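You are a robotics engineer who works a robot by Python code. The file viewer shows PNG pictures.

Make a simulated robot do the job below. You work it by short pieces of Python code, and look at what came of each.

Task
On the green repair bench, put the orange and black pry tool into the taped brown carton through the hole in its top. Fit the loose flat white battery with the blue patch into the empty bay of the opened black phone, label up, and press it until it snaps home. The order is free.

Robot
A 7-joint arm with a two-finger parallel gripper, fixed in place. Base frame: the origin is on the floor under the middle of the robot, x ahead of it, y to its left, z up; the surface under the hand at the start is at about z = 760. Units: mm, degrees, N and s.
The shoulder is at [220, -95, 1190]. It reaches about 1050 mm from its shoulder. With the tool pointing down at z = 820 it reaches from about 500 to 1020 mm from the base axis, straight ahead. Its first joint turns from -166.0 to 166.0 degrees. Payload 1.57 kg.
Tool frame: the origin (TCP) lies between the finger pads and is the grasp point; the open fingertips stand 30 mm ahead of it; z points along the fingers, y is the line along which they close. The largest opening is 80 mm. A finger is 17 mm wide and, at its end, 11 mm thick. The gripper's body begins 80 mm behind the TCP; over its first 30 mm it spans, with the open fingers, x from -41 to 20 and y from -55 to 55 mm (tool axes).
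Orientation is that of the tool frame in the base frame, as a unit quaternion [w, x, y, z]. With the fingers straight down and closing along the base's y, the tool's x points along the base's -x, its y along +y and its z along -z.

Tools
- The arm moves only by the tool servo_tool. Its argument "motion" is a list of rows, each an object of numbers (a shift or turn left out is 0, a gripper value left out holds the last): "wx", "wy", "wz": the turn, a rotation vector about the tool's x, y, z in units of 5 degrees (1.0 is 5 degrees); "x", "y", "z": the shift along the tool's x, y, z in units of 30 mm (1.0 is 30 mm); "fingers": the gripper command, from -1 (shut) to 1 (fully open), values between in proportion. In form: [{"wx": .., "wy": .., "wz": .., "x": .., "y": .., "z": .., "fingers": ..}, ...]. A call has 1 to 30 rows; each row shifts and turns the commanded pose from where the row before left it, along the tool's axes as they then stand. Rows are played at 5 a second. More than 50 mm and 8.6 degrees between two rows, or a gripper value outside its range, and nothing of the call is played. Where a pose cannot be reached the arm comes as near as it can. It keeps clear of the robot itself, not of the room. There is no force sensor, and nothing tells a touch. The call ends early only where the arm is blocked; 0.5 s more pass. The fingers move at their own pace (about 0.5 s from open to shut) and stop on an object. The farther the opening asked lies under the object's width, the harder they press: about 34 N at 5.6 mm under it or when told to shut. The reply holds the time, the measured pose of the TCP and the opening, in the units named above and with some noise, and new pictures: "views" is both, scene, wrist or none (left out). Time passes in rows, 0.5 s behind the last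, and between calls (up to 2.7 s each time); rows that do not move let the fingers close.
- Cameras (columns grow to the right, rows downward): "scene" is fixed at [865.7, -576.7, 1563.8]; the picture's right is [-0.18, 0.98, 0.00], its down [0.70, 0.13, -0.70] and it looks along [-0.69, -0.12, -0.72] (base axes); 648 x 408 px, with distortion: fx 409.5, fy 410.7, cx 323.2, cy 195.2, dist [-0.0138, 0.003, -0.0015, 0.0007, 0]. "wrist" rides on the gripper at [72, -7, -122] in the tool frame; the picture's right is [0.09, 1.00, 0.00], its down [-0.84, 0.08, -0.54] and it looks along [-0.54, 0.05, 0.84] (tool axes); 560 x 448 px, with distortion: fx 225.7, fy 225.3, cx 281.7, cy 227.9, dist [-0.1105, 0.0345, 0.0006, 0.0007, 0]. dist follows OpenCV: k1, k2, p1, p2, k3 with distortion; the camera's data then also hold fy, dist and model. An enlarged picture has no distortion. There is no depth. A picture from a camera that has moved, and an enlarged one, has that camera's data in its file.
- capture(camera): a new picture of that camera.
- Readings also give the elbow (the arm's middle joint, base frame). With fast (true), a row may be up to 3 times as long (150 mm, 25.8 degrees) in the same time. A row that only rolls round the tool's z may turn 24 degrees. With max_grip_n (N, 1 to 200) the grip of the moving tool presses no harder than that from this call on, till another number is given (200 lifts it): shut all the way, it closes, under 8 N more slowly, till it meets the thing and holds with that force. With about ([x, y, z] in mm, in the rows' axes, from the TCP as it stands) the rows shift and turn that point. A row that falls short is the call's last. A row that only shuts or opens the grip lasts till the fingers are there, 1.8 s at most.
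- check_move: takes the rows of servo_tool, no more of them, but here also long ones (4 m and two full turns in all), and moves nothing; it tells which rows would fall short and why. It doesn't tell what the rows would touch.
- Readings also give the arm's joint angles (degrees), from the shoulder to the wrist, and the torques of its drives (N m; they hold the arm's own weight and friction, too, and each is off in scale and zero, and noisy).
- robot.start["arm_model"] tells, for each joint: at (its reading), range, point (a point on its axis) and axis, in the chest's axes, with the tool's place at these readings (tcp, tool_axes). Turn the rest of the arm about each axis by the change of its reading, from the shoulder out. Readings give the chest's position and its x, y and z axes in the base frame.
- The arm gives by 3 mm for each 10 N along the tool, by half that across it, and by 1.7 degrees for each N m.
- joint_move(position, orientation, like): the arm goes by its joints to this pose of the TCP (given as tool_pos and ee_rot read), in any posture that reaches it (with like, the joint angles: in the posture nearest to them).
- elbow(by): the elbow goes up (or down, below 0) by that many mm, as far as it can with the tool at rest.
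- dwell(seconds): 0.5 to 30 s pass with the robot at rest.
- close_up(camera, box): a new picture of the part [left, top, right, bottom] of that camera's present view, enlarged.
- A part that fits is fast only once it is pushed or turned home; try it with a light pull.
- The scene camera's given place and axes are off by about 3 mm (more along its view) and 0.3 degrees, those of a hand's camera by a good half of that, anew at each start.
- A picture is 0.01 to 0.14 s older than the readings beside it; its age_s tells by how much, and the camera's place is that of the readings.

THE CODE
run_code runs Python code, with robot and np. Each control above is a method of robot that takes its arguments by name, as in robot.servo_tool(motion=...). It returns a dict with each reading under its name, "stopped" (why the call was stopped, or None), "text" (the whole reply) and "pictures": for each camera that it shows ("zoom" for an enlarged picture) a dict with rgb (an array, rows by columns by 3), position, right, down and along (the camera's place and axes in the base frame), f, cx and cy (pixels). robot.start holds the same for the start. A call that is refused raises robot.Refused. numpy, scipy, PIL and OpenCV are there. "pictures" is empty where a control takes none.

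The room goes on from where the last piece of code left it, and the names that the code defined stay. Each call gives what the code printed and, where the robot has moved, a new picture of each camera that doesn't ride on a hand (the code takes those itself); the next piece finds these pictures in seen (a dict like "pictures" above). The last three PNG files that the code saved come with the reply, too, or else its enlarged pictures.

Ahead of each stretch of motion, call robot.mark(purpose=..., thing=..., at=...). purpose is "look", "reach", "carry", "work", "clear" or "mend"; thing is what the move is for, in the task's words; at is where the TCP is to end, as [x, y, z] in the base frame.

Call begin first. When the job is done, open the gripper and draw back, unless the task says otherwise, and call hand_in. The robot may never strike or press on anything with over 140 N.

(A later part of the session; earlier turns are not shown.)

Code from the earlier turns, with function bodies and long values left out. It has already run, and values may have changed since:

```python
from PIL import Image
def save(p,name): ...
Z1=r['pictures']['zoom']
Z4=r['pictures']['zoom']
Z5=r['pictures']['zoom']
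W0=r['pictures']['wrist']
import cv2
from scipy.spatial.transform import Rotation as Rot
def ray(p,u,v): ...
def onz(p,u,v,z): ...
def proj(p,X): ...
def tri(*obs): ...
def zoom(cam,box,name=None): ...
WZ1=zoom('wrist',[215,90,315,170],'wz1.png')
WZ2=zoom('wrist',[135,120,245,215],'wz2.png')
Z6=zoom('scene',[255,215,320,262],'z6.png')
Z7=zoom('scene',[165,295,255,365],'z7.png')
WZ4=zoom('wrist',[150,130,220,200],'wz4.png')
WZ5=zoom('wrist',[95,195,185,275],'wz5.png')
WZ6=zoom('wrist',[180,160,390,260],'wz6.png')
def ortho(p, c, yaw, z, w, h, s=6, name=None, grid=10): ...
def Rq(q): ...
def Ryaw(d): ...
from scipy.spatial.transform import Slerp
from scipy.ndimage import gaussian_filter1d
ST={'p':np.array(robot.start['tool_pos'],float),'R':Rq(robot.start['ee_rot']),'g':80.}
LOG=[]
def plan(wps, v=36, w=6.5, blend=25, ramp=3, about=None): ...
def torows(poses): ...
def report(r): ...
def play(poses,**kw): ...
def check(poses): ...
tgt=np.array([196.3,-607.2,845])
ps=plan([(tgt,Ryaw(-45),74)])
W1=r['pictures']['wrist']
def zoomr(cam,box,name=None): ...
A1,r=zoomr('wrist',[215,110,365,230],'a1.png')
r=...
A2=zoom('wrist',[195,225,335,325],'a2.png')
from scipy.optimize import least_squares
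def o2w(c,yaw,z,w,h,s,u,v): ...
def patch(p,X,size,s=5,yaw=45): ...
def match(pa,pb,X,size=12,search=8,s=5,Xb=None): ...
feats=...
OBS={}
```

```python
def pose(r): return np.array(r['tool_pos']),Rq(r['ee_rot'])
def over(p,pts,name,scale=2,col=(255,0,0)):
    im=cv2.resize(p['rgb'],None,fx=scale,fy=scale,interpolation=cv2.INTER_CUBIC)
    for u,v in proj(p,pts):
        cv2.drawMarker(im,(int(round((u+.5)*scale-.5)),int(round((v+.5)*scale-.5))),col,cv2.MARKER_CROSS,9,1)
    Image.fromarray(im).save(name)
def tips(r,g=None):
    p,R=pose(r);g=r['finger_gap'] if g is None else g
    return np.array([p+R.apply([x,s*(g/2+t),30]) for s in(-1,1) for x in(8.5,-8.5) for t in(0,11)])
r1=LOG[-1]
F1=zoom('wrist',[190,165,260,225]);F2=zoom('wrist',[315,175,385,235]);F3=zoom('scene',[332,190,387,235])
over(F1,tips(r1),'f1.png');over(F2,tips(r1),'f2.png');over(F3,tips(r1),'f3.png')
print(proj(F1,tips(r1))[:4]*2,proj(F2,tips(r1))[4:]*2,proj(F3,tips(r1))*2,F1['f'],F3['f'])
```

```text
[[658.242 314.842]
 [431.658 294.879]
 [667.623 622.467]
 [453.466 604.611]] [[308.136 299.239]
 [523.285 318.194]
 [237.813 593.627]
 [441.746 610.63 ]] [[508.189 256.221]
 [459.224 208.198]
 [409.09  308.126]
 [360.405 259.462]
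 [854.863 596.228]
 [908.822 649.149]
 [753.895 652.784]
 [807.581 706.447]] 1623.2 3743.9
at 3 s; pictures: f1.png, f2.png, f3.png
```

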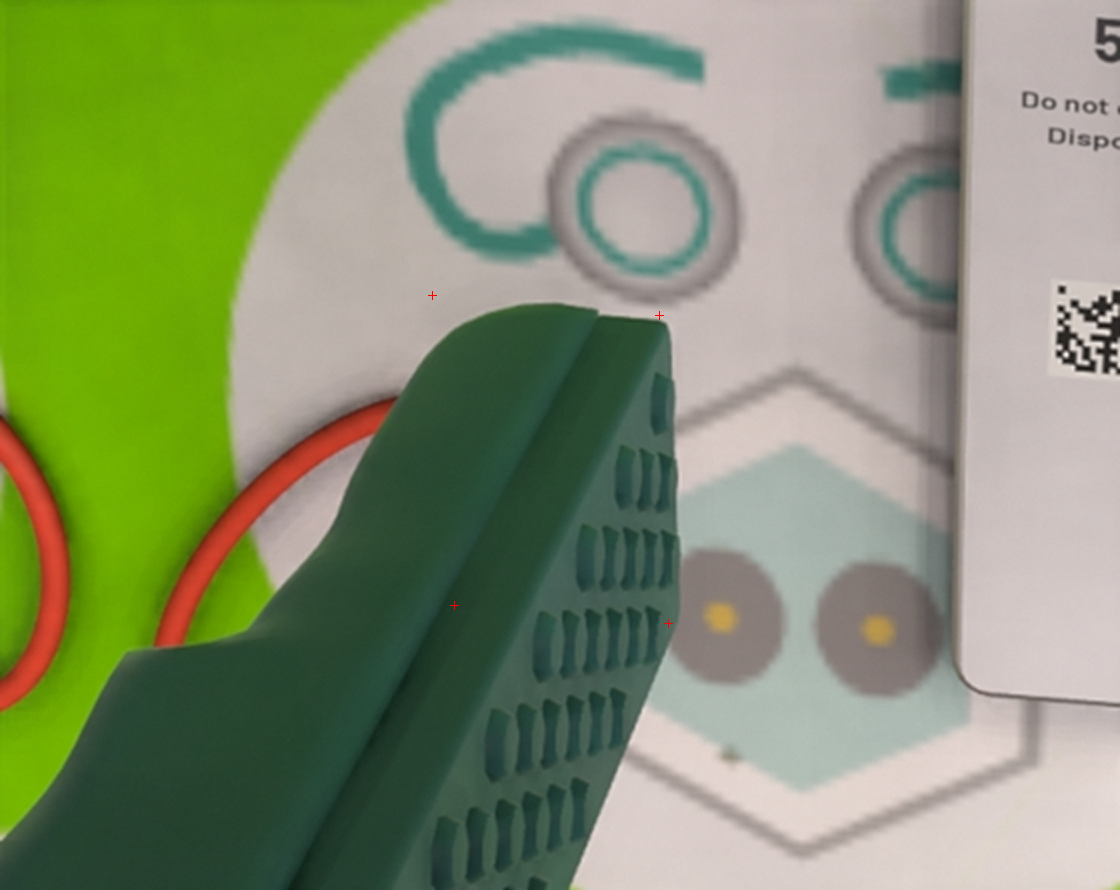

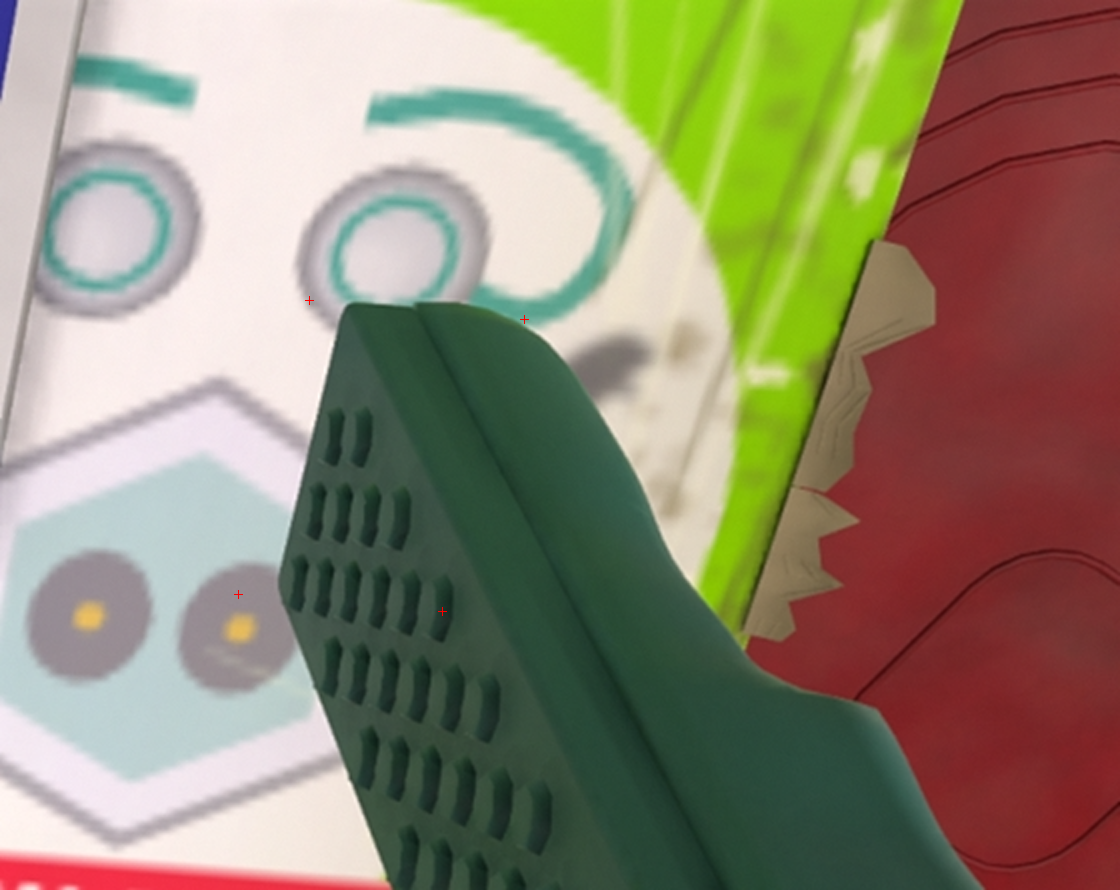

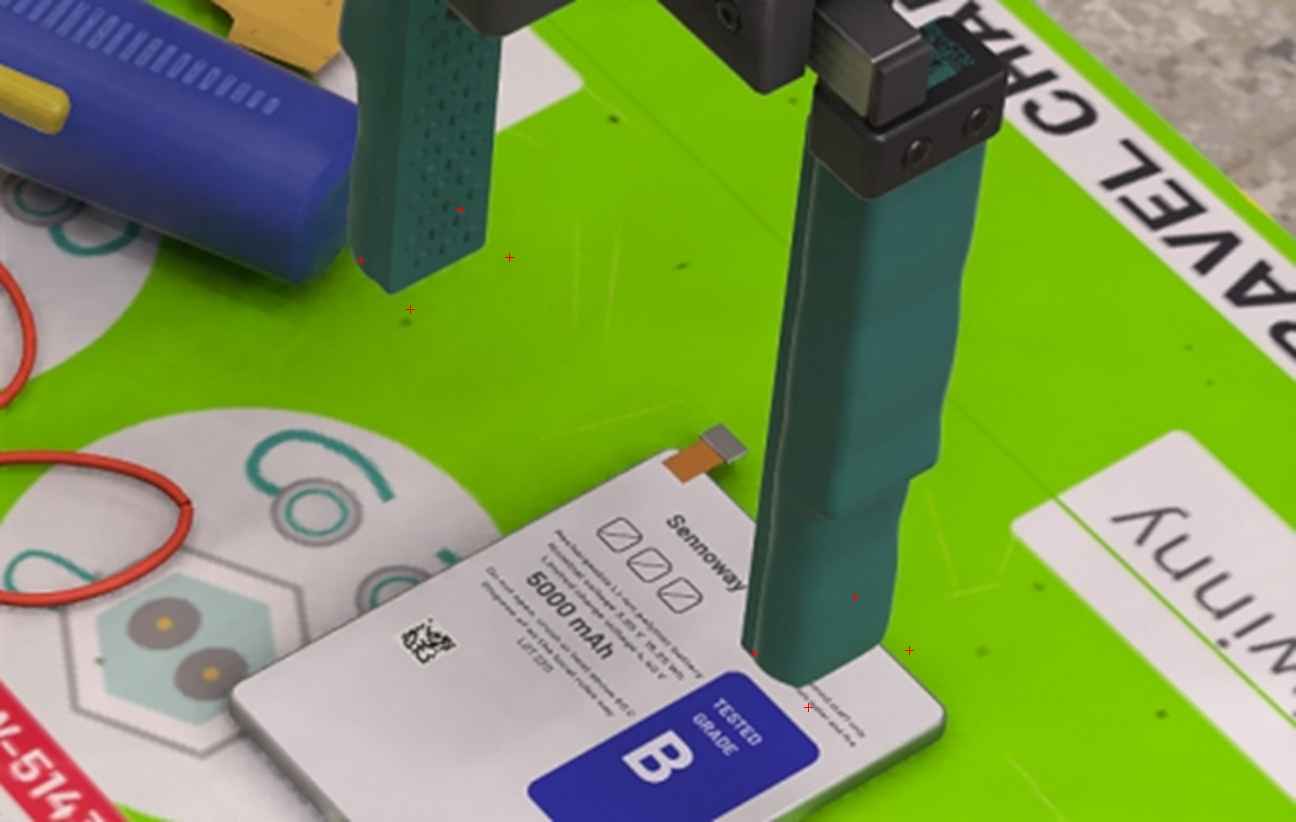

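```python
def camR(p): return np.stack([p['right'],p['down'],p['along']],1)
def iswrist(p): return np.linalg.norm(np.array(p['position'])-[865.7,-576.7,1563.8])>1
CAL={'w':np.zeros(6),'s':np.zeros(6),'pose':{}}
def key(p): return tuple(np.round(p['position'],1))
def cor(p,cal=None,usepose=True):
    cal=cal or CAL;c=cal['w' if iswrist(p) else 's'];M=camR(p);U,_,Vt=np.linalg.svd(M);M=U@Vt
    q=dict(p);pos=np.array(p['position'])+M@c[:3];M=M@Rot.from_rotvec(np.radians(c[3:])).as_matrix()
    if usepose and iswrist(p) and key(p) in cal['pose']:
        e=cal['pose'][key(p)];E=Rot.from_rotvec(np.radians(e[3:])).as_matrix();pos=pos+e[:3];M=E@M
    q['position']=pos;q['right'],q['down'],q['along']=M.T;return q
def pj(q,X):
    c=(np.array(X)-q['position'])@camR(q);return np.array([q['f']*c[0]/c[2]+q['cx'],q['f']*c[1]/c[2]+q['cy']]),c[2]
h=lambda u,v:((u+.5)/2-.5,(v+.5)/2-.5)
T=tips(r1)
KN=[(F1,h(668,321),T[0],W1),(F1,h(680,632),T[2],W1),(F2,h(345,303),T[4],W1),(F2,h(278,592),T[6],W1),(F3,h(487,245),T[0],W1),(F3,h(392,294),T[2],W1),(F3,h(741,645),T[6],W1)]
PTS={k:(o,'bat' if feats[k][1]>760 else 'tab') for k,o in OBS.items() if len(o)>=2 and k!='tab'}
# more table features
def addfeat(name,pa,uv,z,others,plane,size=12,thr=.8):
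    X=onz(cor(pa),*uv,z);o=[(pa,*uv)]
    for q in others:
        u,v=proj(cor(q),X)[0];H,W=q['rgb'].shape[:2]
        if not(15<u<W-15 and 15<v<H-15):continue
        m,sc=match(cor(pa),cor(q),X,size=size)
        if sc>thr:o.append((q,*m))
    if len(o)>1:PTS[name]=(o,plane)
    return len(o)
print(addfeat('nova',A2,(197,79),760,[WZ2,Z4],'tab',16),addfeat('5143',A2,(225,48),760,[WZ2,Z4],'tab',16),addfeat('canv',A2,(465,100),760,[Z1,WZ6],'tab',16),addfeat('goldscrew',A2,(202,170),766,[WZ4,Z6],'ph',8),addfeat('phqr',A2,(105,178),766,[WZ4,Z6],'ph',8))
print(addfeat('65',Z7,(377,131),760,[WZ5],'tab',16),addfeat('45',Z7,(47,291),760,[WZ5],'tab',16),addfeat('flurry',Z7,(85,140),760,[WZ5],'tab',16),addfeat('5140',Z6,(125,105),760,[WZ4],'tab',12),addfeat('scr',Z6,(115,257),766,[WZ4],'ph',7),addfeat('scr2',Z6,(421,80),766,[WZ4],'ph',7),addfeat('txt',Z6,(165,322),766,[WZ4],'ph',10),addfeat('gold',Z6,(399,98),766,[WZ4],'ph',9))
def BA(verbose=True,sp=.3,sr=.06):
    names=list(PTS);keys=sorted({key(o[0]) for n in names for o in PTS[n][0] if iswrist(o[0])}|{key(k[3]) for k in KN})
    planes=sorted({PTS[n][1] for n in names if PTS[n][1]})
    def unpack(x):
        cal={'w':x[:6],'s':x[6:12],'pose':{k:x[12+6*i:18+6*i] for i,k in enumerate(keys)}};j=12+6*len(keys)
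        return cal,dict(zip(planes,x[j:j+len(planes)])),x[j+len(planes):].reshape(-1,3)
    def res(x):
        cal,pl,X=unpack(x);cache={}
        def C(p):
            if id(p) not in cache:cache[id(p)]=cor(p,cal)
            return cache[id(p)]
        out=[x[:3]/1.7,x[3:6]/.17,x[6:9]/np.array([3,3,5]),x[9:12]/.3]+[e/np.array([sp]*3+[sr]*3) for e in cal['pose'].values()]
        for n,Xi in zip(names,X):
            for p,u,v in PTS[n][0]:
                uv,d=pj(C(p),Xi);out.append((uv-[u,v])/.7)
            if PTS[n][1]:out.append([(Xi[2]-pl[PTS[n][1]])/.1])
        for p,uv,Xk,ref in KN:
            e=cal['pose'][key(ref)];o=np.array(ref['position']);Y=o+e[:3]+Rot.from_rotvec(np.radians(e[3:])).apply(Xk-o)
            m,d=pj(C(p),Y);out.append((m-uv)*d/p['f']/.35)
        return np.concatenate(out)
    x0=np.concatenate([np.zeros(12+6*len(keys)),[762.]*len(planes)]+[onz(PTS[n][0][0][0],*PTS[n][0][0][1:],762) for n in names])
    s=least_squares(res,x0,loss='soft_l1',f_scale=2)
    cal,pl,X=unpack(s.x);CAL.update(cal)
    sd=np.sqrt(np.diag(np.linalg.inv(s.jac.T@s.jac)));j=12+6*len(keys)
    if verbose:print('cost',s.cost,len(s.fun),'max',abs(s.fun).max(),'\nw',cal['w'],'\ns',cal['s'],'\nplanes',pl,sd[j:j+len(planes)],'\npose',cal['pose'])
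    return dict(zip(names,X)),pl
XP,PL=BA()
ortho(cor(A1),(196,-607),45,PL['bat'],110,110,7,'o1.png');
```

```text
3 3 3 3 3
2 2 2 1 2 2 2 2
cost 12.893154740397534 167 max 1.8431170502110832 
w [-1.141 -0.731  1.881 -0.095 -0.069  0.084] 
s [-0.856  0.033  2.009 -0.085  0.193 -0.184] 
planes {'bat': np.float64(763.1973694827423), 'ph': np.float64(765.106992427923), 'tab': np.float64(758.8891166939452)} [0.528 0.531 0.527] 
pose {(np.float64(112.0), np.float64(-574.4), np.float64(1230.4)): array([ 0.372, -0.139, -0.076, -0.01 , -0.053,  0.009]), (np.float64(140.3), np.float64(-562.0), np.float64(965.5)): array([-0.367,  0.149,  0.081,  0.008,  0.046, -0.01 ])}
at 3 s; pictures: o1.png
```

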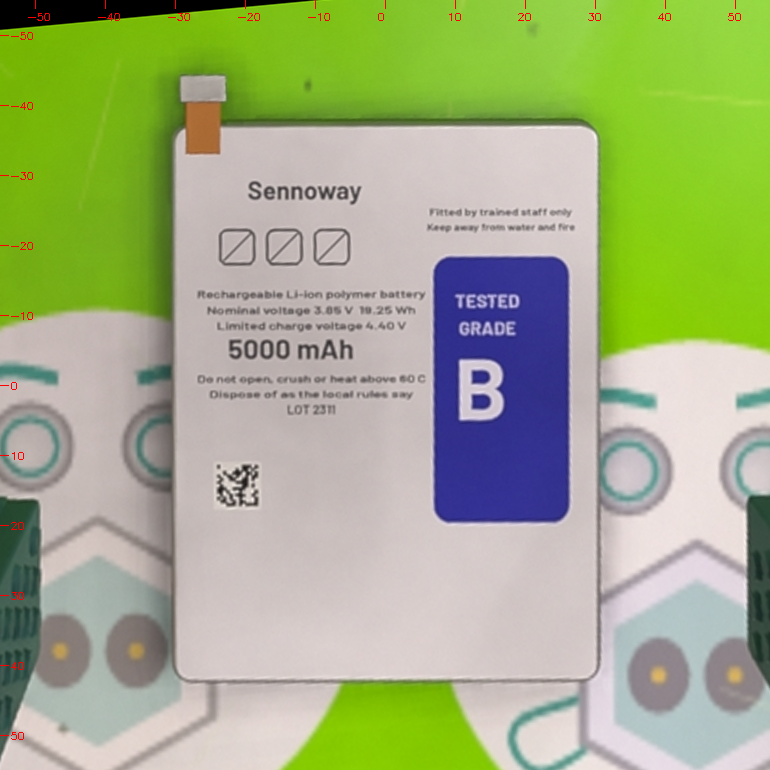

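```python
robot.mark(purpose='reach',thing='flat white battery with the blue patch',at=[198,-608.7,790.5])
ps=plan([([197.6,-607.2,796],Ryaw(-45),70)],v=18)
r2=play(ps,views='wrist');W2=r2['pictures']['wrist']
A3=zoom('wrist',[210,125,360,265],'a3.png')
G1=zoom('wrist',[195,165,265,225]);G2=zoom('wrist',[310,175,380,235])
SB=zoom('scene',[330,205,385,250]);over(cor(SB),tips(r2),'sb.png')
ortho(cor(A3),(198,-608.7),45,PL['bat'],110,110,7,'o1.png');
```

```text
t 5.4 pos [ 197.8 -606.7  798.5] err [0.2 0.5 2.5] roterr [0.15  0.062 0.227] gap 70.2 stopped None
  q [87.8, 57.4, -5.8, 110.1, 17.5, 15.5, -70.8] tq [-1.03, -43.15, -1.35, -2.98, -0.01, 0.09, -0.06]
at 5 s; pictures: scene, a3.png, sb.png, o1.png
```

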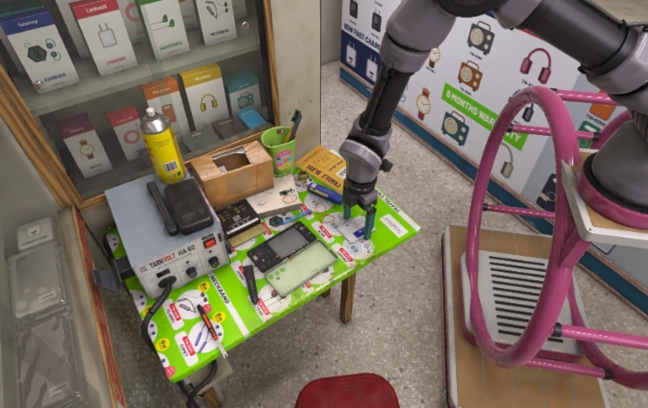

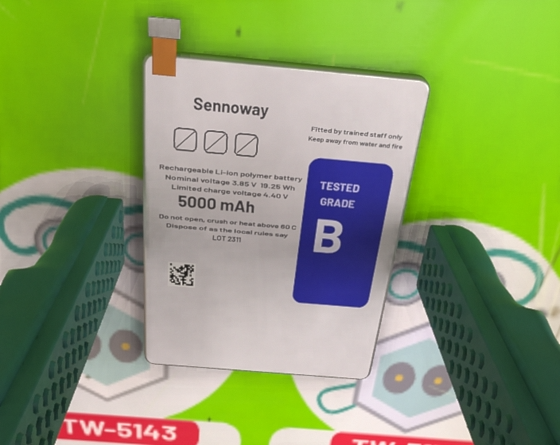

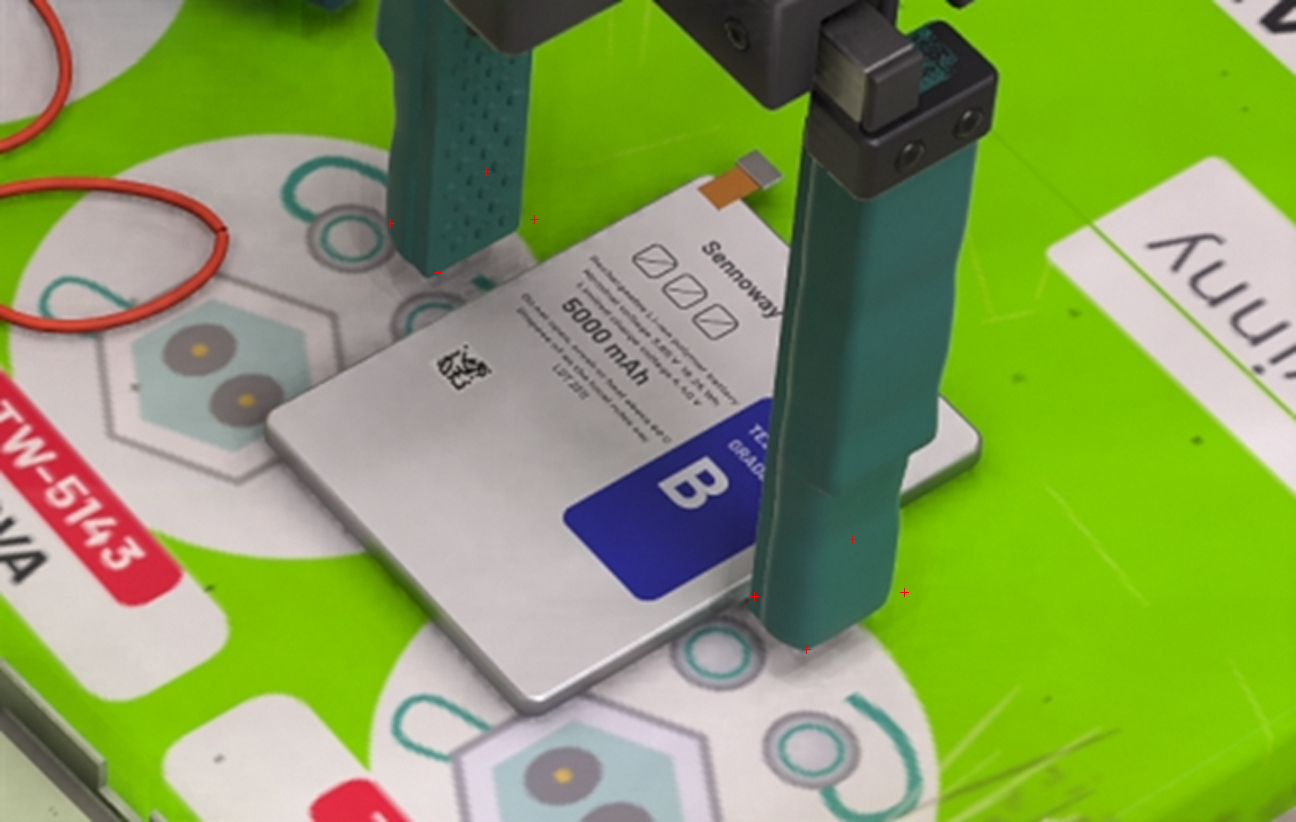

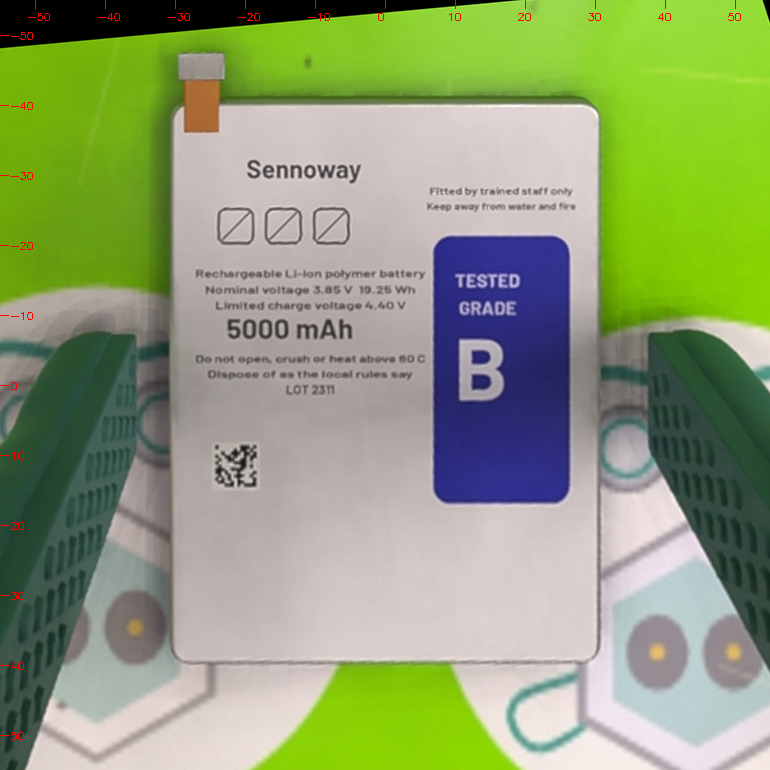

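```python
r=robot.dwell(seconds=0.5);report(r);r2=r
A3=zoom('wrist',[210,125,360,265],'a3.png');W2=A3
G1=zoom('wrist',[195,165,265,225]);G2=zoom('wrist',[310,175,380,235])
SB=zoom('scene',[330,205,385,250]);over(cor(SB),tips(r2),'sb.png')
over(cor(G1),tips(r2),'g1.png');over(cor(G2),tips(r2),'g2.png')
print(A3['position'],A3['age_s'])
```

```text
t 5.9 pos [ 197.7 -606.9  798.7] err [0.1 0.3 2.7] roterr [0.15  0.062 0.227] gap 70.2 stopped None
  q [87.7, 57.4, -5.8, 110.1, 17.4, 15.6, -70.8] tq [-1.37, -42.33, -1.51, -3.09, 0.03, 0.09, -0.1]
[ 142.  -561.2  919. ] 0.033
at 6 s; pictures: scene, sb.png, g1.png, g2.png
```

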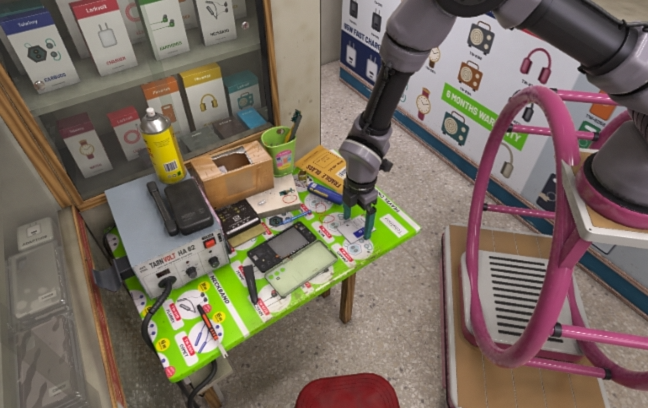

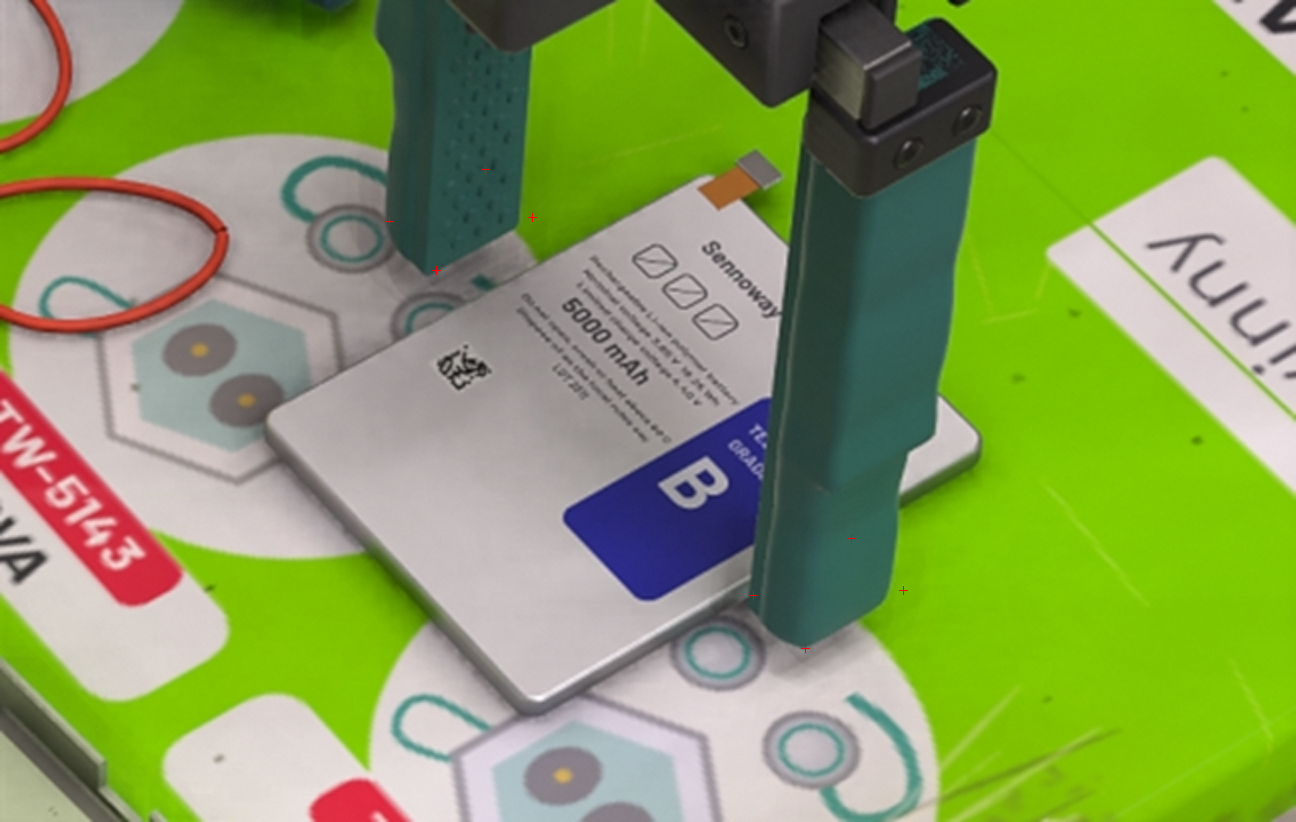

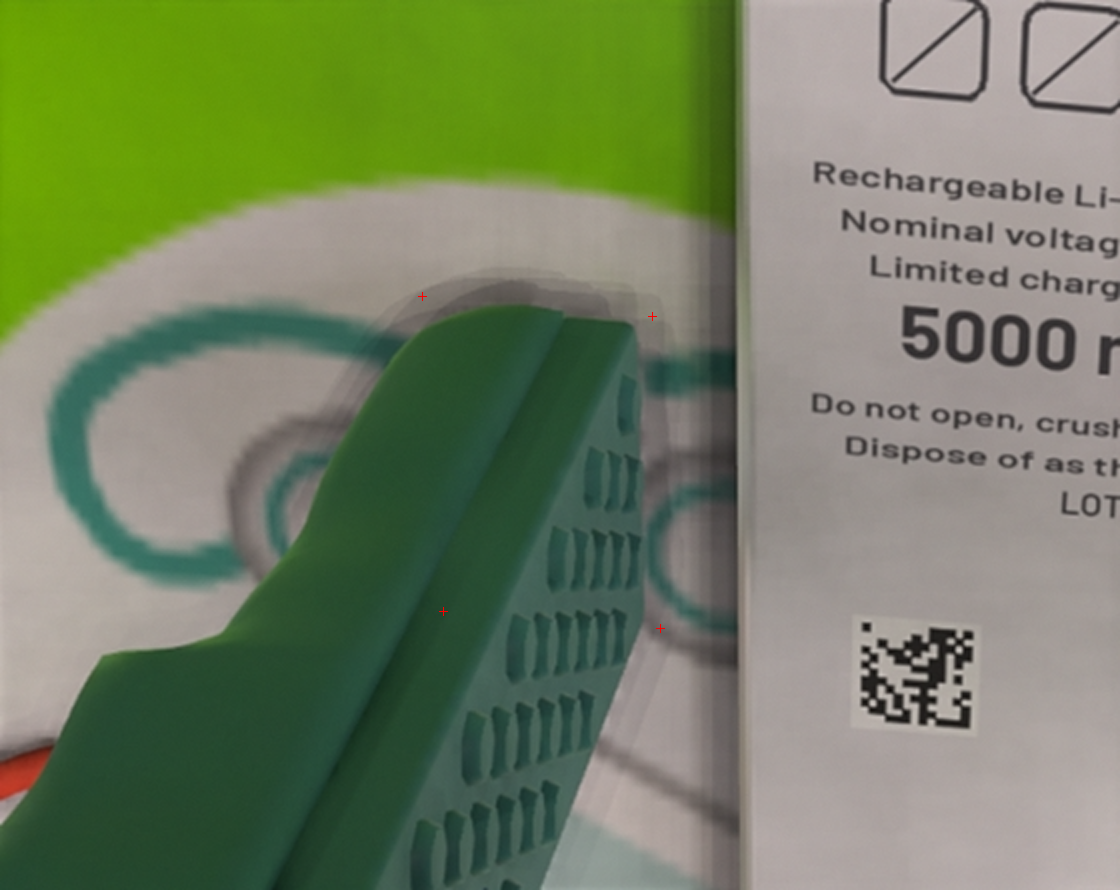

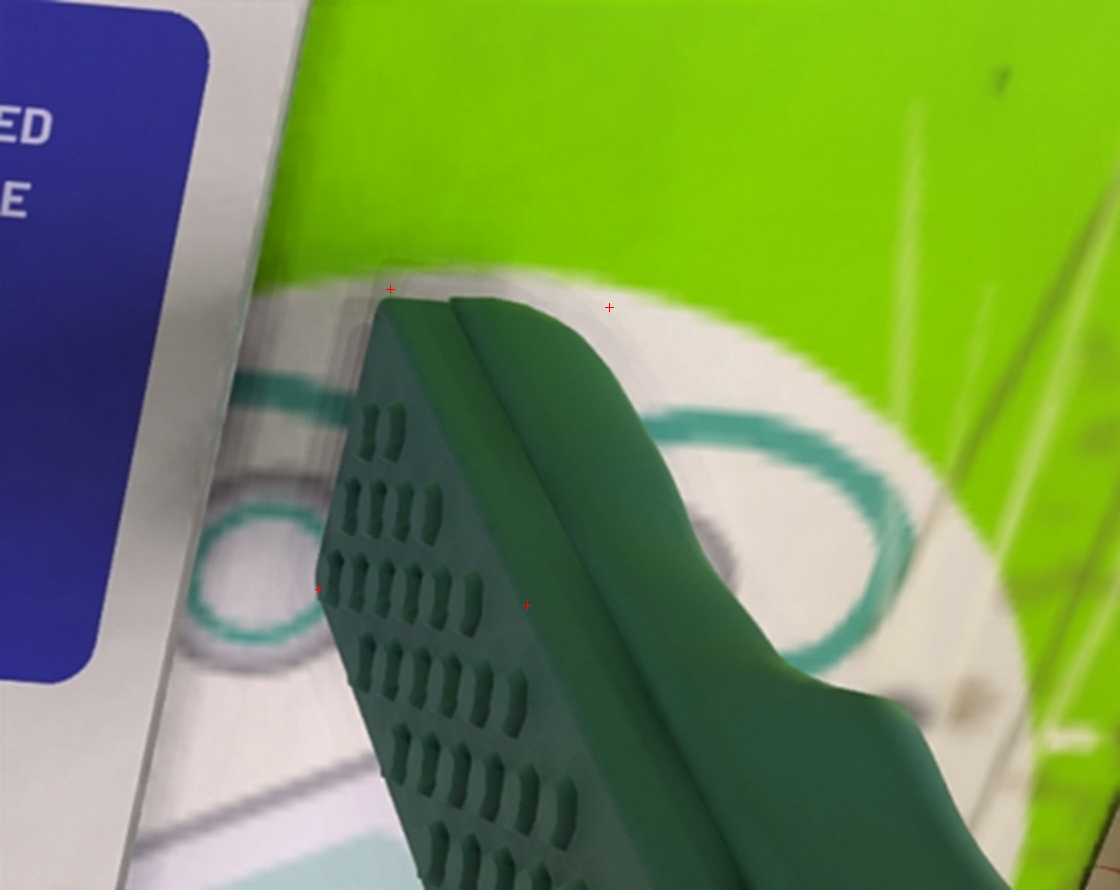

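```python
for r,p in [(robot.start,W0),(r1,W1),(LOG[-1],LOG[-1]['pictures']['wrist']),(r2,A3)]:
    P,R=pose(r);print(R.inv().apply(p['position']-P),R.inv().apply(p['along']),R.inv().apply(p['right']),r['ee_rot'])
for k,(uv,z) in feats.items():
    if k in PTS:
        pa=PTS[k][0][0];X=onz(cor(pa[0]),*pa[1:],PL[PTS[k][1]])
        for q in (A3,SB):
            u,v=proj(cor(q),X)[0]
            if 15<u<q['rgb'].shape[1]-15 and 15<v<q['rgb'].shape[0]-15:
                m,sc=match(cor(pa[0]),cor(q),X,size=10,search=4)
                if sc>.85: PTS[k][0].append((q,*m));print(k,sc,m-[u,v])
T2=tips(r2)
KN+= [(G1,h(634,323),T2[0],A3),(G1,h(643,628),T2[2],A3),(G2,h(384,298),T2[4],A3),(G2,h(315,588),T2[6],A3),(SB,h(519,228),T2[0],A3),(SB,h(428,275),T2[2],A3),(SB,h(749,603),T2[6],A3)]
XP,PL=BA(sp=1,sr=.15)
for a,b,ref in [(0,4,0),(1,5,0),(3,6,0),(7,11,1),(8,12,1),(10,13,1)]:
    print(tri((cor(KN[a][0]),*KN[a][1]),(cor(KN[b][0]),*KN[b][1])),KN[a][2])
```

```text
[  72.9     -6.661 -119.514] [-0.537  0.048  0.842] [0.092 0.996 0.002] [0.0, 0.0, 1.0, 0.001]
[  72.638   -6.808 -120.167] [-0.54  0.05  0.84] [0.094 0.996 0.001] [0.002, 0.382, 0.924, -0.002]
[  71.971   -6.586 -120.02 ] [-0.54   0.047  0.841] [0.09  0.996 0.003] [-0.001, 0.381, 0.925, 0.001]
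[  72.042   -6.656 -120.12 ] [-0.54   0.047  0.841] [0.09  0.996 0.003] [-0.001, 0.381, 0.925, 0.001]
qr 0.9650924801826477 [-0.377 -0.496]
qr 0.9741999506950378 [-0.585  0.308]
B 0.9926266670227051 [ 0.78  -0.673]
B 0.9850640296936035 [0.05  0.487]
icons 0.9614229202270508 [ 0.132 -1.466]
icons 0.9375497102737427 [-0.177  0.102]
senn 0.9824774861335754 [ 0.295 -1.762]
senn 0.8879220485687256 [-4.468 -4.383]
hex2 0.9922590851783752 [-1.036 -0.232]
hex3 0.995822548866272 [0.764 0.29 ]
hex3 0.9952558279037476 [0.214 0.788]
hook 0.992330014705658 [0.155 0.458]
hook 0.9942128658294678 [-0.091  0.597]
cost 36.874668129617866 213 max 5.862778465658413 
w [-0.853 -0.74   2.277 -0.061 -0.077  0.098] 
s [-2.196  0.076  6.168 -0.051  0.328 -0.18 ] 
planes {'bat': np.float64(764.4281327188186), 'ph': np.float64(766.3084617193525), 'tab': np.float64(760.0405803028498)} [0.766 0.793 0.782] 
pose {(np.float64(112.0), np.float64(-574.4), np.float64(1230.4)): array([ 0.768, -0.069, -0.518,  0.006, -0.037, -0.009]), (np.float64(140.3), np.float64(-562.0), np.float64(965.5)): array([-0.62 ,  0.585,  0.877, -0.026,  0.053, -0.019]), (np.float64(142.0), np.float64(-561.2), np.float64(919.0)): array([-0.027, -0.244, -0.146, -0.028, -0.042,  0.125])}
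(array([ 163.912, -629.26 ,  816.362]), [0.03, 0.03]) [ 164.648 -629.524  815.737]
(array([ 175.879, -640.74 ,  817.12 ]), [0.05, 0.05]) [ 176.685 -641.528  815.825]
(array([ 228.288, -587.836,  816.287]), [0.01, 0.01]) [ 229.082 -588.99   815.664]
(array([ 167.195, -626.832,  767.851]), [0.14, 0.14]) [ 166.912 -625.753  768.684]
(array([ 178.842, -638.112,  768.684]), [0.12, 0.12]) [ 178.981 -637.726  768.64 ]
(array([ 228.474, -587.872,  768.552]), [0.12, 0.12]) [ 228.422 -587.891  768.716]
at 6 s; pictures: none, as the robot has not moved
```

```python
PTS['senn']=([o for o in PTS['senn'][0] if o[0] is not SB],'bat')
XP,PL=BA(sp=.8,sr=.15)
def tiph(obs):
    for (pa,ua),(pb,ub) in obs: print('tip',tri((cor(pa),*ua),(cor(pb),*ub)))
ps=plan([(ST['p']+ST['R'].apply([0,-.7,6.6]),ST['R'],70)],v=4,ramp=1)
r3=play(ps,views='wrist')
A4=zoom('wrist',[210,125,360,265],'a4.png')
SC=zoom('scene',[330,205,385,250]);over(cor(SC),tips(r3),'sc.png')
ortho(cor(A4),(198,-608.7),45,PL['bat'],110,110,7,'o1.png');
```

```text
cost 19.637169692621555 211 max 2.3195865136606635 
w [-0.828 -0.749  2.224 -0.062 -0.083  0.113] 
s [-1.816  0.181  6.116 -0.045  0.303 -0.177] 
planes {'bat': np.float64(764.2968322110668), 'ph': np.float64(766.2346245926487), 'tab': np.float64(759.9715900899371)} [0.662 0.692 0.679] 
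pose {(np.float64(112.0), np.float64(-574.4), np.float64(1230.4)): array([ 0.725, -0.185, -0.44 ,  0.014, -0.038,  0.005]), (np.float64(140.3), np.float64(-562.0), np.float64(965.5)): array([-0.613,  0.571,  0.828, -0.03 ,  0.062, -0.027]), (np.float64(142.0), np.float64(-561.2), np.float64(919.0)): array([-0.027, -0.219, -0.208, -0.036, -0.037,  0.096])}
t 6.7 pos [ 195.6 -607.2  790.2] err [-1.505  0.495  0.8  ] roterr [0.088 0.212 0.078] gap 70.2 stopped None
  q [88.1, 58.3, -5.6, 109.6, 17.5, 15.2, -70.8] tq [-0.63, -41.74, -1.61, -3.24, 0.07, -0.01, -0.28]
at 7 s; pictures: scene, a4.png, sc.png, o1.png
```

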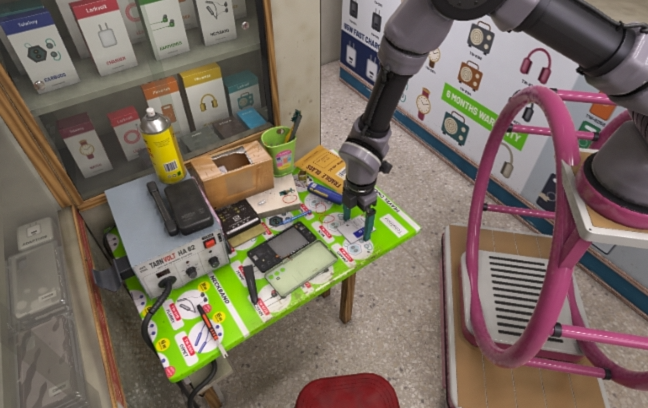

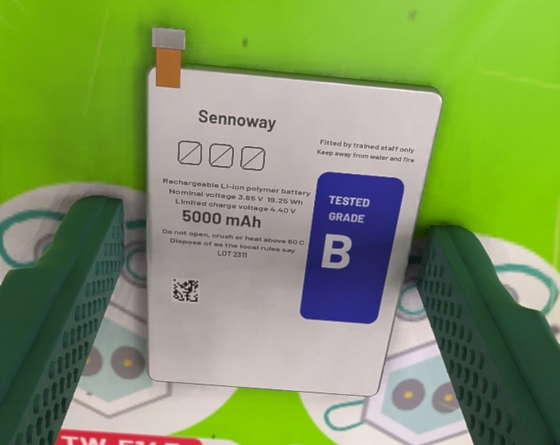

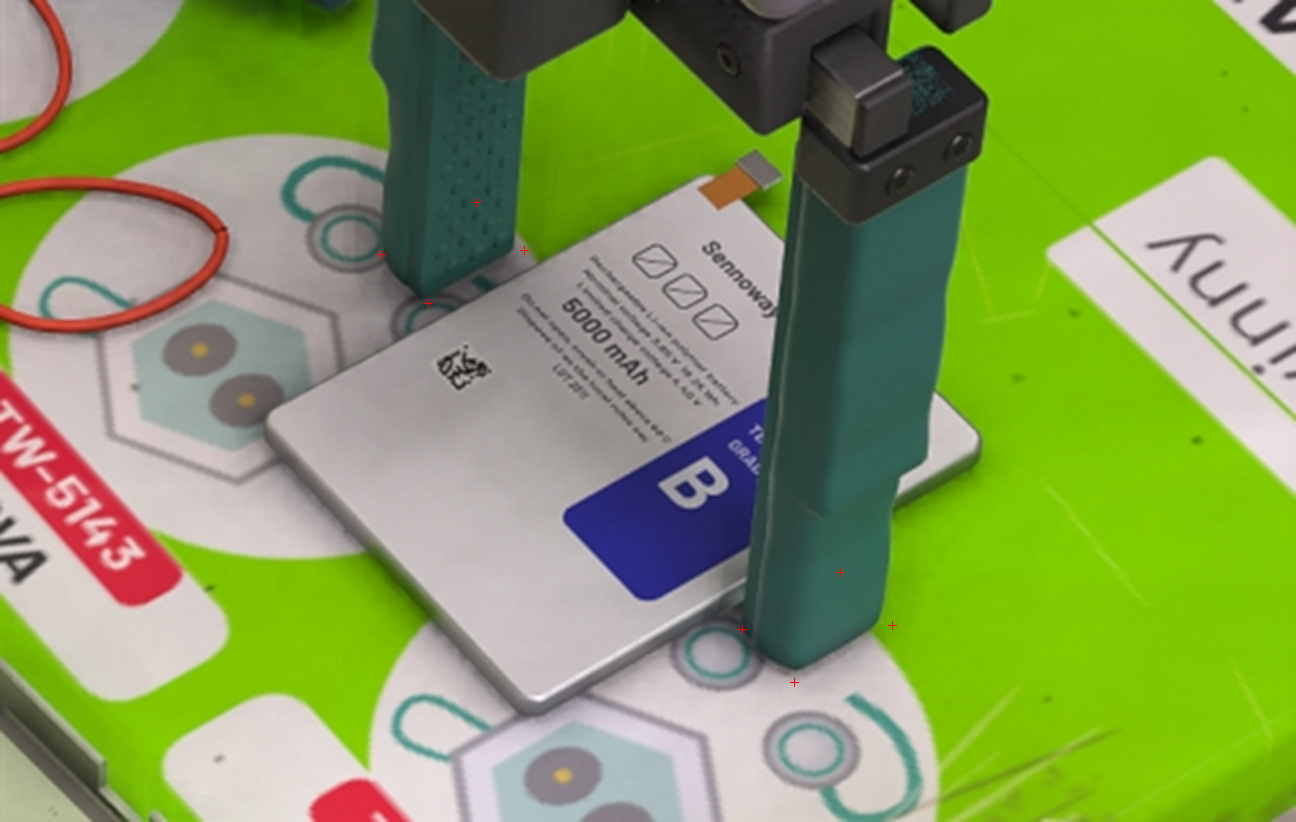

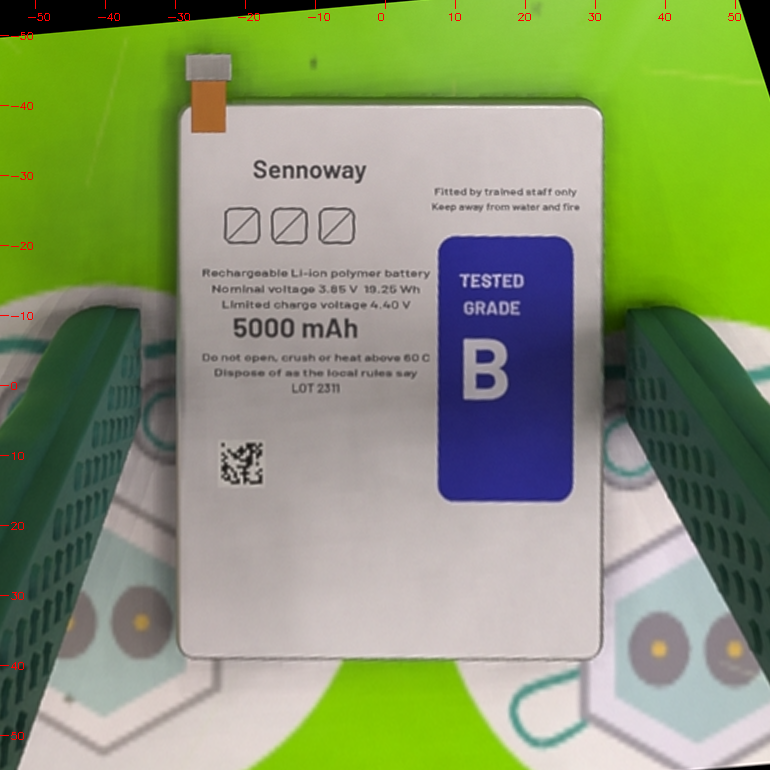

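```python
def track(q,names=None,search=5,size=10,thr=.9,verbose=False):
    n=0
    for k in (names or list(PTS)):
        X=XP[k];u,v=proj(cor(q),X)[0]
        if not(20<u<q['rgb'].shape[1]-20 and 20<v<q['rgb'].shape[0]-20):continue
        # reference: sharpest earlier view
        pa=max(PTS[k][0],key=lambda o:o[0]['f']/np.linalg.norm(o[0]['position']-X))
        Xa=onz(cor(pa[0]),*pa[1:],X[2])
        m,sc=match(cor(pa[0]),cor(q),Xa,size=size,search=search)
        if sc>thr:PTS[k][0].append((q,*m));n+=1
        if verbose:print(k,round(sc,2),None if m is None else m-[u,v])
    return n
print(track(A4,verbose=True))
print(addfeat('s1',A4,(245,42),760,[A3,A1,WZ1,Z5],'tab',5),addfeat('s2',A4,(430,398),760,[A3,A1,WZ1,SC],'tab',8),addfeat('tabc',A4,(168,83),764.3,[A3,A1,WZ1,SC],'bat',6),addfeat('bc1',A4,(398,180),764.3,[A3,A1,WZ1,Z5],'bat',6),addfeat('bc2',A4,(305,315),764.3,[A3,A1,WZ1,SC],'bat',6),addfeat('bc3',A4,(372,318),764.3,[A3,A1,WZ1,SC],'bat',6))
# fingertip corners are now given relative to the camera pose of the picture (fixed mount)
CP=np.array([72.4,-6.7,-120.]);_al=np.array([-.539,.048,.841]);_ri=np.array([.0915,.996,.002])
_al/=np.linalg.norm(_al);_ri-=_al*(_al@_ri);_ri/=np.linalg.norm(_ri);CM=np.stack([_ri,np.cross(_al,_ri),_al],1)
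def toolof(p,corrected=False):
    if corrected:
        c=CAL['w'];q=cor(p);M=camR(q)@Rot.from_rotvec(np.radians(c[3:])).as_matrix().T;pos=q['position']-M@c[:3]
    else:
        U,_,Vt=np.linalg.svd(camR(p));M=U@Vt;pos=np.array(p['position'])
    R=M@CM.T;return pos-R@CP,Rot.from_matrix(R)
def tipsw(p,g,corrected=False):
    P,R=toolof(p,corrected);return np.array([P+R.apply([x,s*(g/2+t),30]) for s in(-1,1) for x in(8.5,-8.5) for t in(0,11)])
Ta,Tb,Tc=tipsw(W1,74.2),tipsw(A3,70.2),tipsw(A4,70.2)
idx=[0,2,4,6,0,2,6]
KN=[(k[0],k[1],(Ta if i<7 else Tb)[idx[i%7]],k[3]) for i,k in enumerate(KN[:14])]
KN+=[(SC,h(514,249),Tc[0],A4),(SC,h(422,296),Tc[2],A4),(SC,h(744,624),Tc[6],A4)]
XP,PL=BA(sp=1,sr=.15)
for p in (W1,A3,A4):
    P,R=toolof(p,True);print(P,'tip over bench',P[2]-30-PL['tab'],np.degrees((R*Ryaw(-45).inv()).as_rotvec()))
```

```text
qr 0.97 [2.273 0.578]
B 0.99 [2.447 1.225]
icons 0.97 [2.879 0.922]
senn 0.98 [2.981 1.013]
ear1 0 None
ear2 0 None
hex2 1.0 [1.696 0.292]
hex3 0.99 [1.767 1.546]
hook 0.99 [1.445 1.254]
7
5 4 5 5 5 5
cost 23.14553956158839 301 max 1.9831785202281427 
w [-0.808 -0.359  2.201 -0.047 -0.094  0.168] 
s [-1.103  0.356  7.897 -0.033  0.281 -0.061] 
planes {'bat': np.float64(764.6921872658347), 'ph': np.float64(766.8148854946108), 'tab': np.float64(760.5426794818954)} [0.622 0.653 0.635] 
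pose {(np.float64(112.0), np.float64(-574.4), np.float64(1230.4)): array([ 1.044, -0.307, -0.87 ,  0.018, -0.04 , -0.039]), (np.float64(140.3), np.float64(-562.0), np.float64(965.5)): array([-0.516,  0.639,  0.965, -0.   ,  0.038, -0.058]), (np.float64(140.8), np.float64(-561.9), np.float64(912.4)): array([-0.328, -0.141,  0.059, -0.04 ,  0.051,  0.117]), (np.float64(142.0), np.float64(-561.2), np.float64(919.0)): array([ 0.02 , -0.021,  0.074, -0.011, -0.07 ,  0.055])}
[ 196.294 -608.331  846.936] tip over bench 56.393292903885595 [-0.316 -0.217  0.149]
[ 198.123 -607.316  799.016] tip over bench 8.472866686663906 [ 0.083 -0.009  0.192]
[ 196.618 -607.916  792.336] tip over bench 1.7929118595775435 [ 0.204 -0.042  0.157]
at 7 s; pictures: none, as the robot has not moved
```

```python
robot.mark(purpose='reach',thing='flat white battery with the blue patch',at=[197,-607.7,790])
r4=play([(ST['p'],ST['R'],57.)],views='wrist')
A5=zoom('wrist',[210,125,360,265],'a5.png')
SD=zoom('scene',[330,205,385,250],'sd.png')
ortho(cor(WZ4),(271,-770),49,PL['ph'],100,110,8,'o2.png');
```

```text
t 8.1 pos [ 197.2 -608.   791.7] err [ 0.095 -0.305  2.3  ] roterr [-0.062  0.15   0.184] gap 61.2 stopped None
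  q [88.1, 58.2, -5.5, 109.9, 17.7, 14.5, -70.6] tq [-0.56, -41.88, -0.69, -3.28, 0.08, -0.08, -0.15]
at 8 s; pictures: scene, a5.png, sd.png, o2.png
```

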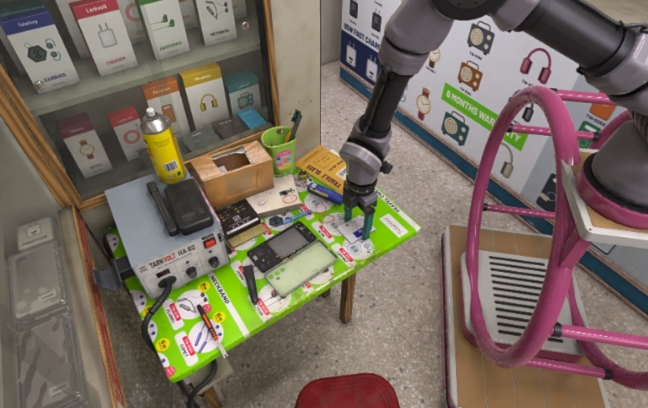

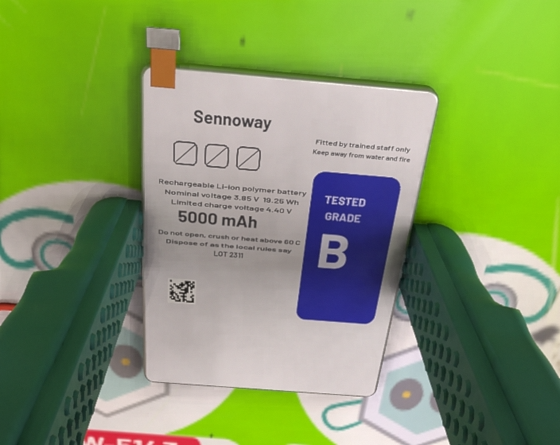

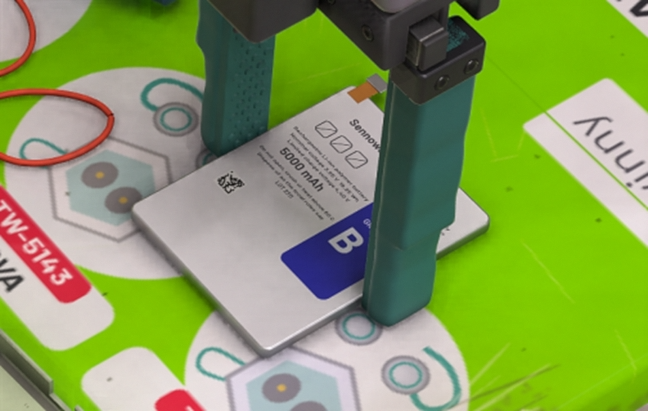

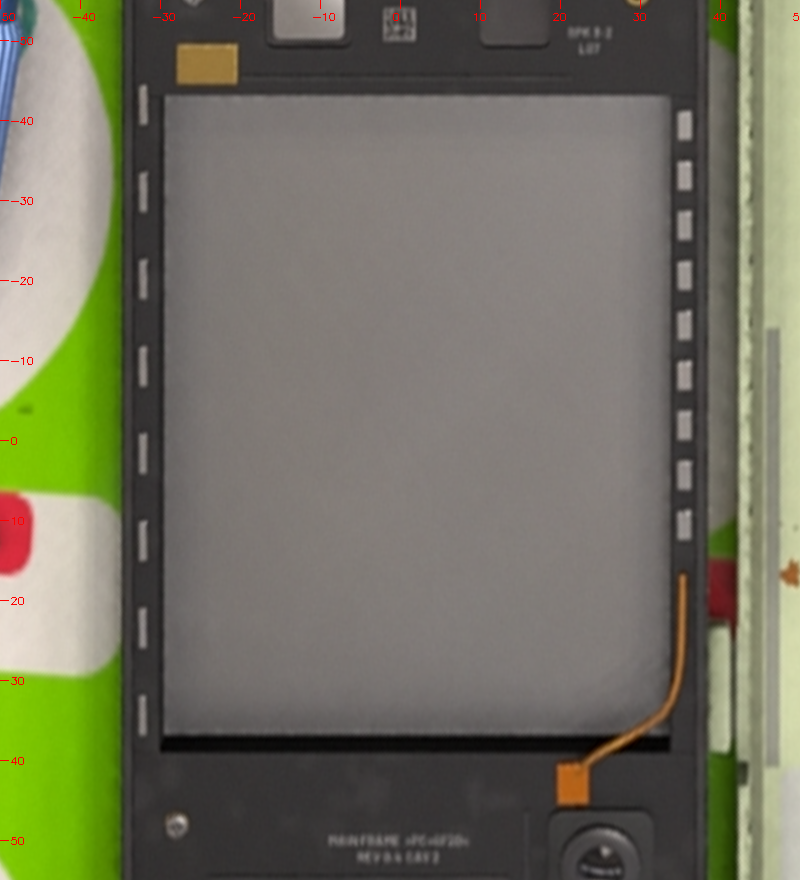

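```python
p0=ST['p'].copy();tg=np.array([269.7,-765.7,803.7])
ps=plan([(p0+[0,0,32],Ryaw(-45),57),(tg+[0,0,22],Ryaw(-41.1),57),(tg,Ryaw(-41.1),57)],v=24,blend=25,ramp=4)
print(np.array([p[0] for p in ps]))
robot.mark(purpose='carry',thing='flat white battery with the blue patch',at=[269.5,-766,798])
r5=play(ps,views='wrist')
B1=zoom('wrist',[205,115,365,275],'b1.png')
SE=zoom('scene',[255,210,325,270],'se.png')
ortho(cor(B1),(270.7,-767.2),49,PL['ph'],110,140,7,'o1.png');
```

```text
[[ 197.136 -607.763  795.025]
 [ 197.402 -608.341  805.802]
 [ 199.675 -613.288  817.586]
 [ 207.577 -630.487  821.915]
 [ 217.046 -651.097  822.581]
 [ 226.559 -671.803  823.145]
 [ 236.072 -692.508  823.708]
 [ 245.586 -713.214  824.272]
 [ 255.095 -733.912  824.826]
 [ 264.157 -753.636  824.281]
 [ 268.486 -763.057  817.814]
 [ 269.489 -765.241  808.881]
 [ 269.7   -765.7    803.7  ]]
t 11.0 pos [ 270.2 -764.9  805.3] err [0.5 0.8 1.6] roterr [-0.429  0.161 -0.119] gap 61.2 stopped None
  q [78.1, 67.3, -12.4, 78.7, 8.8, 41.2, -68.3] tq [-0.12, -51.71, -2.03, -5.91, 0.18, -0.03, -0.09]
at 11 s; pictures: scene, b1.png, se.png, o1.png
```

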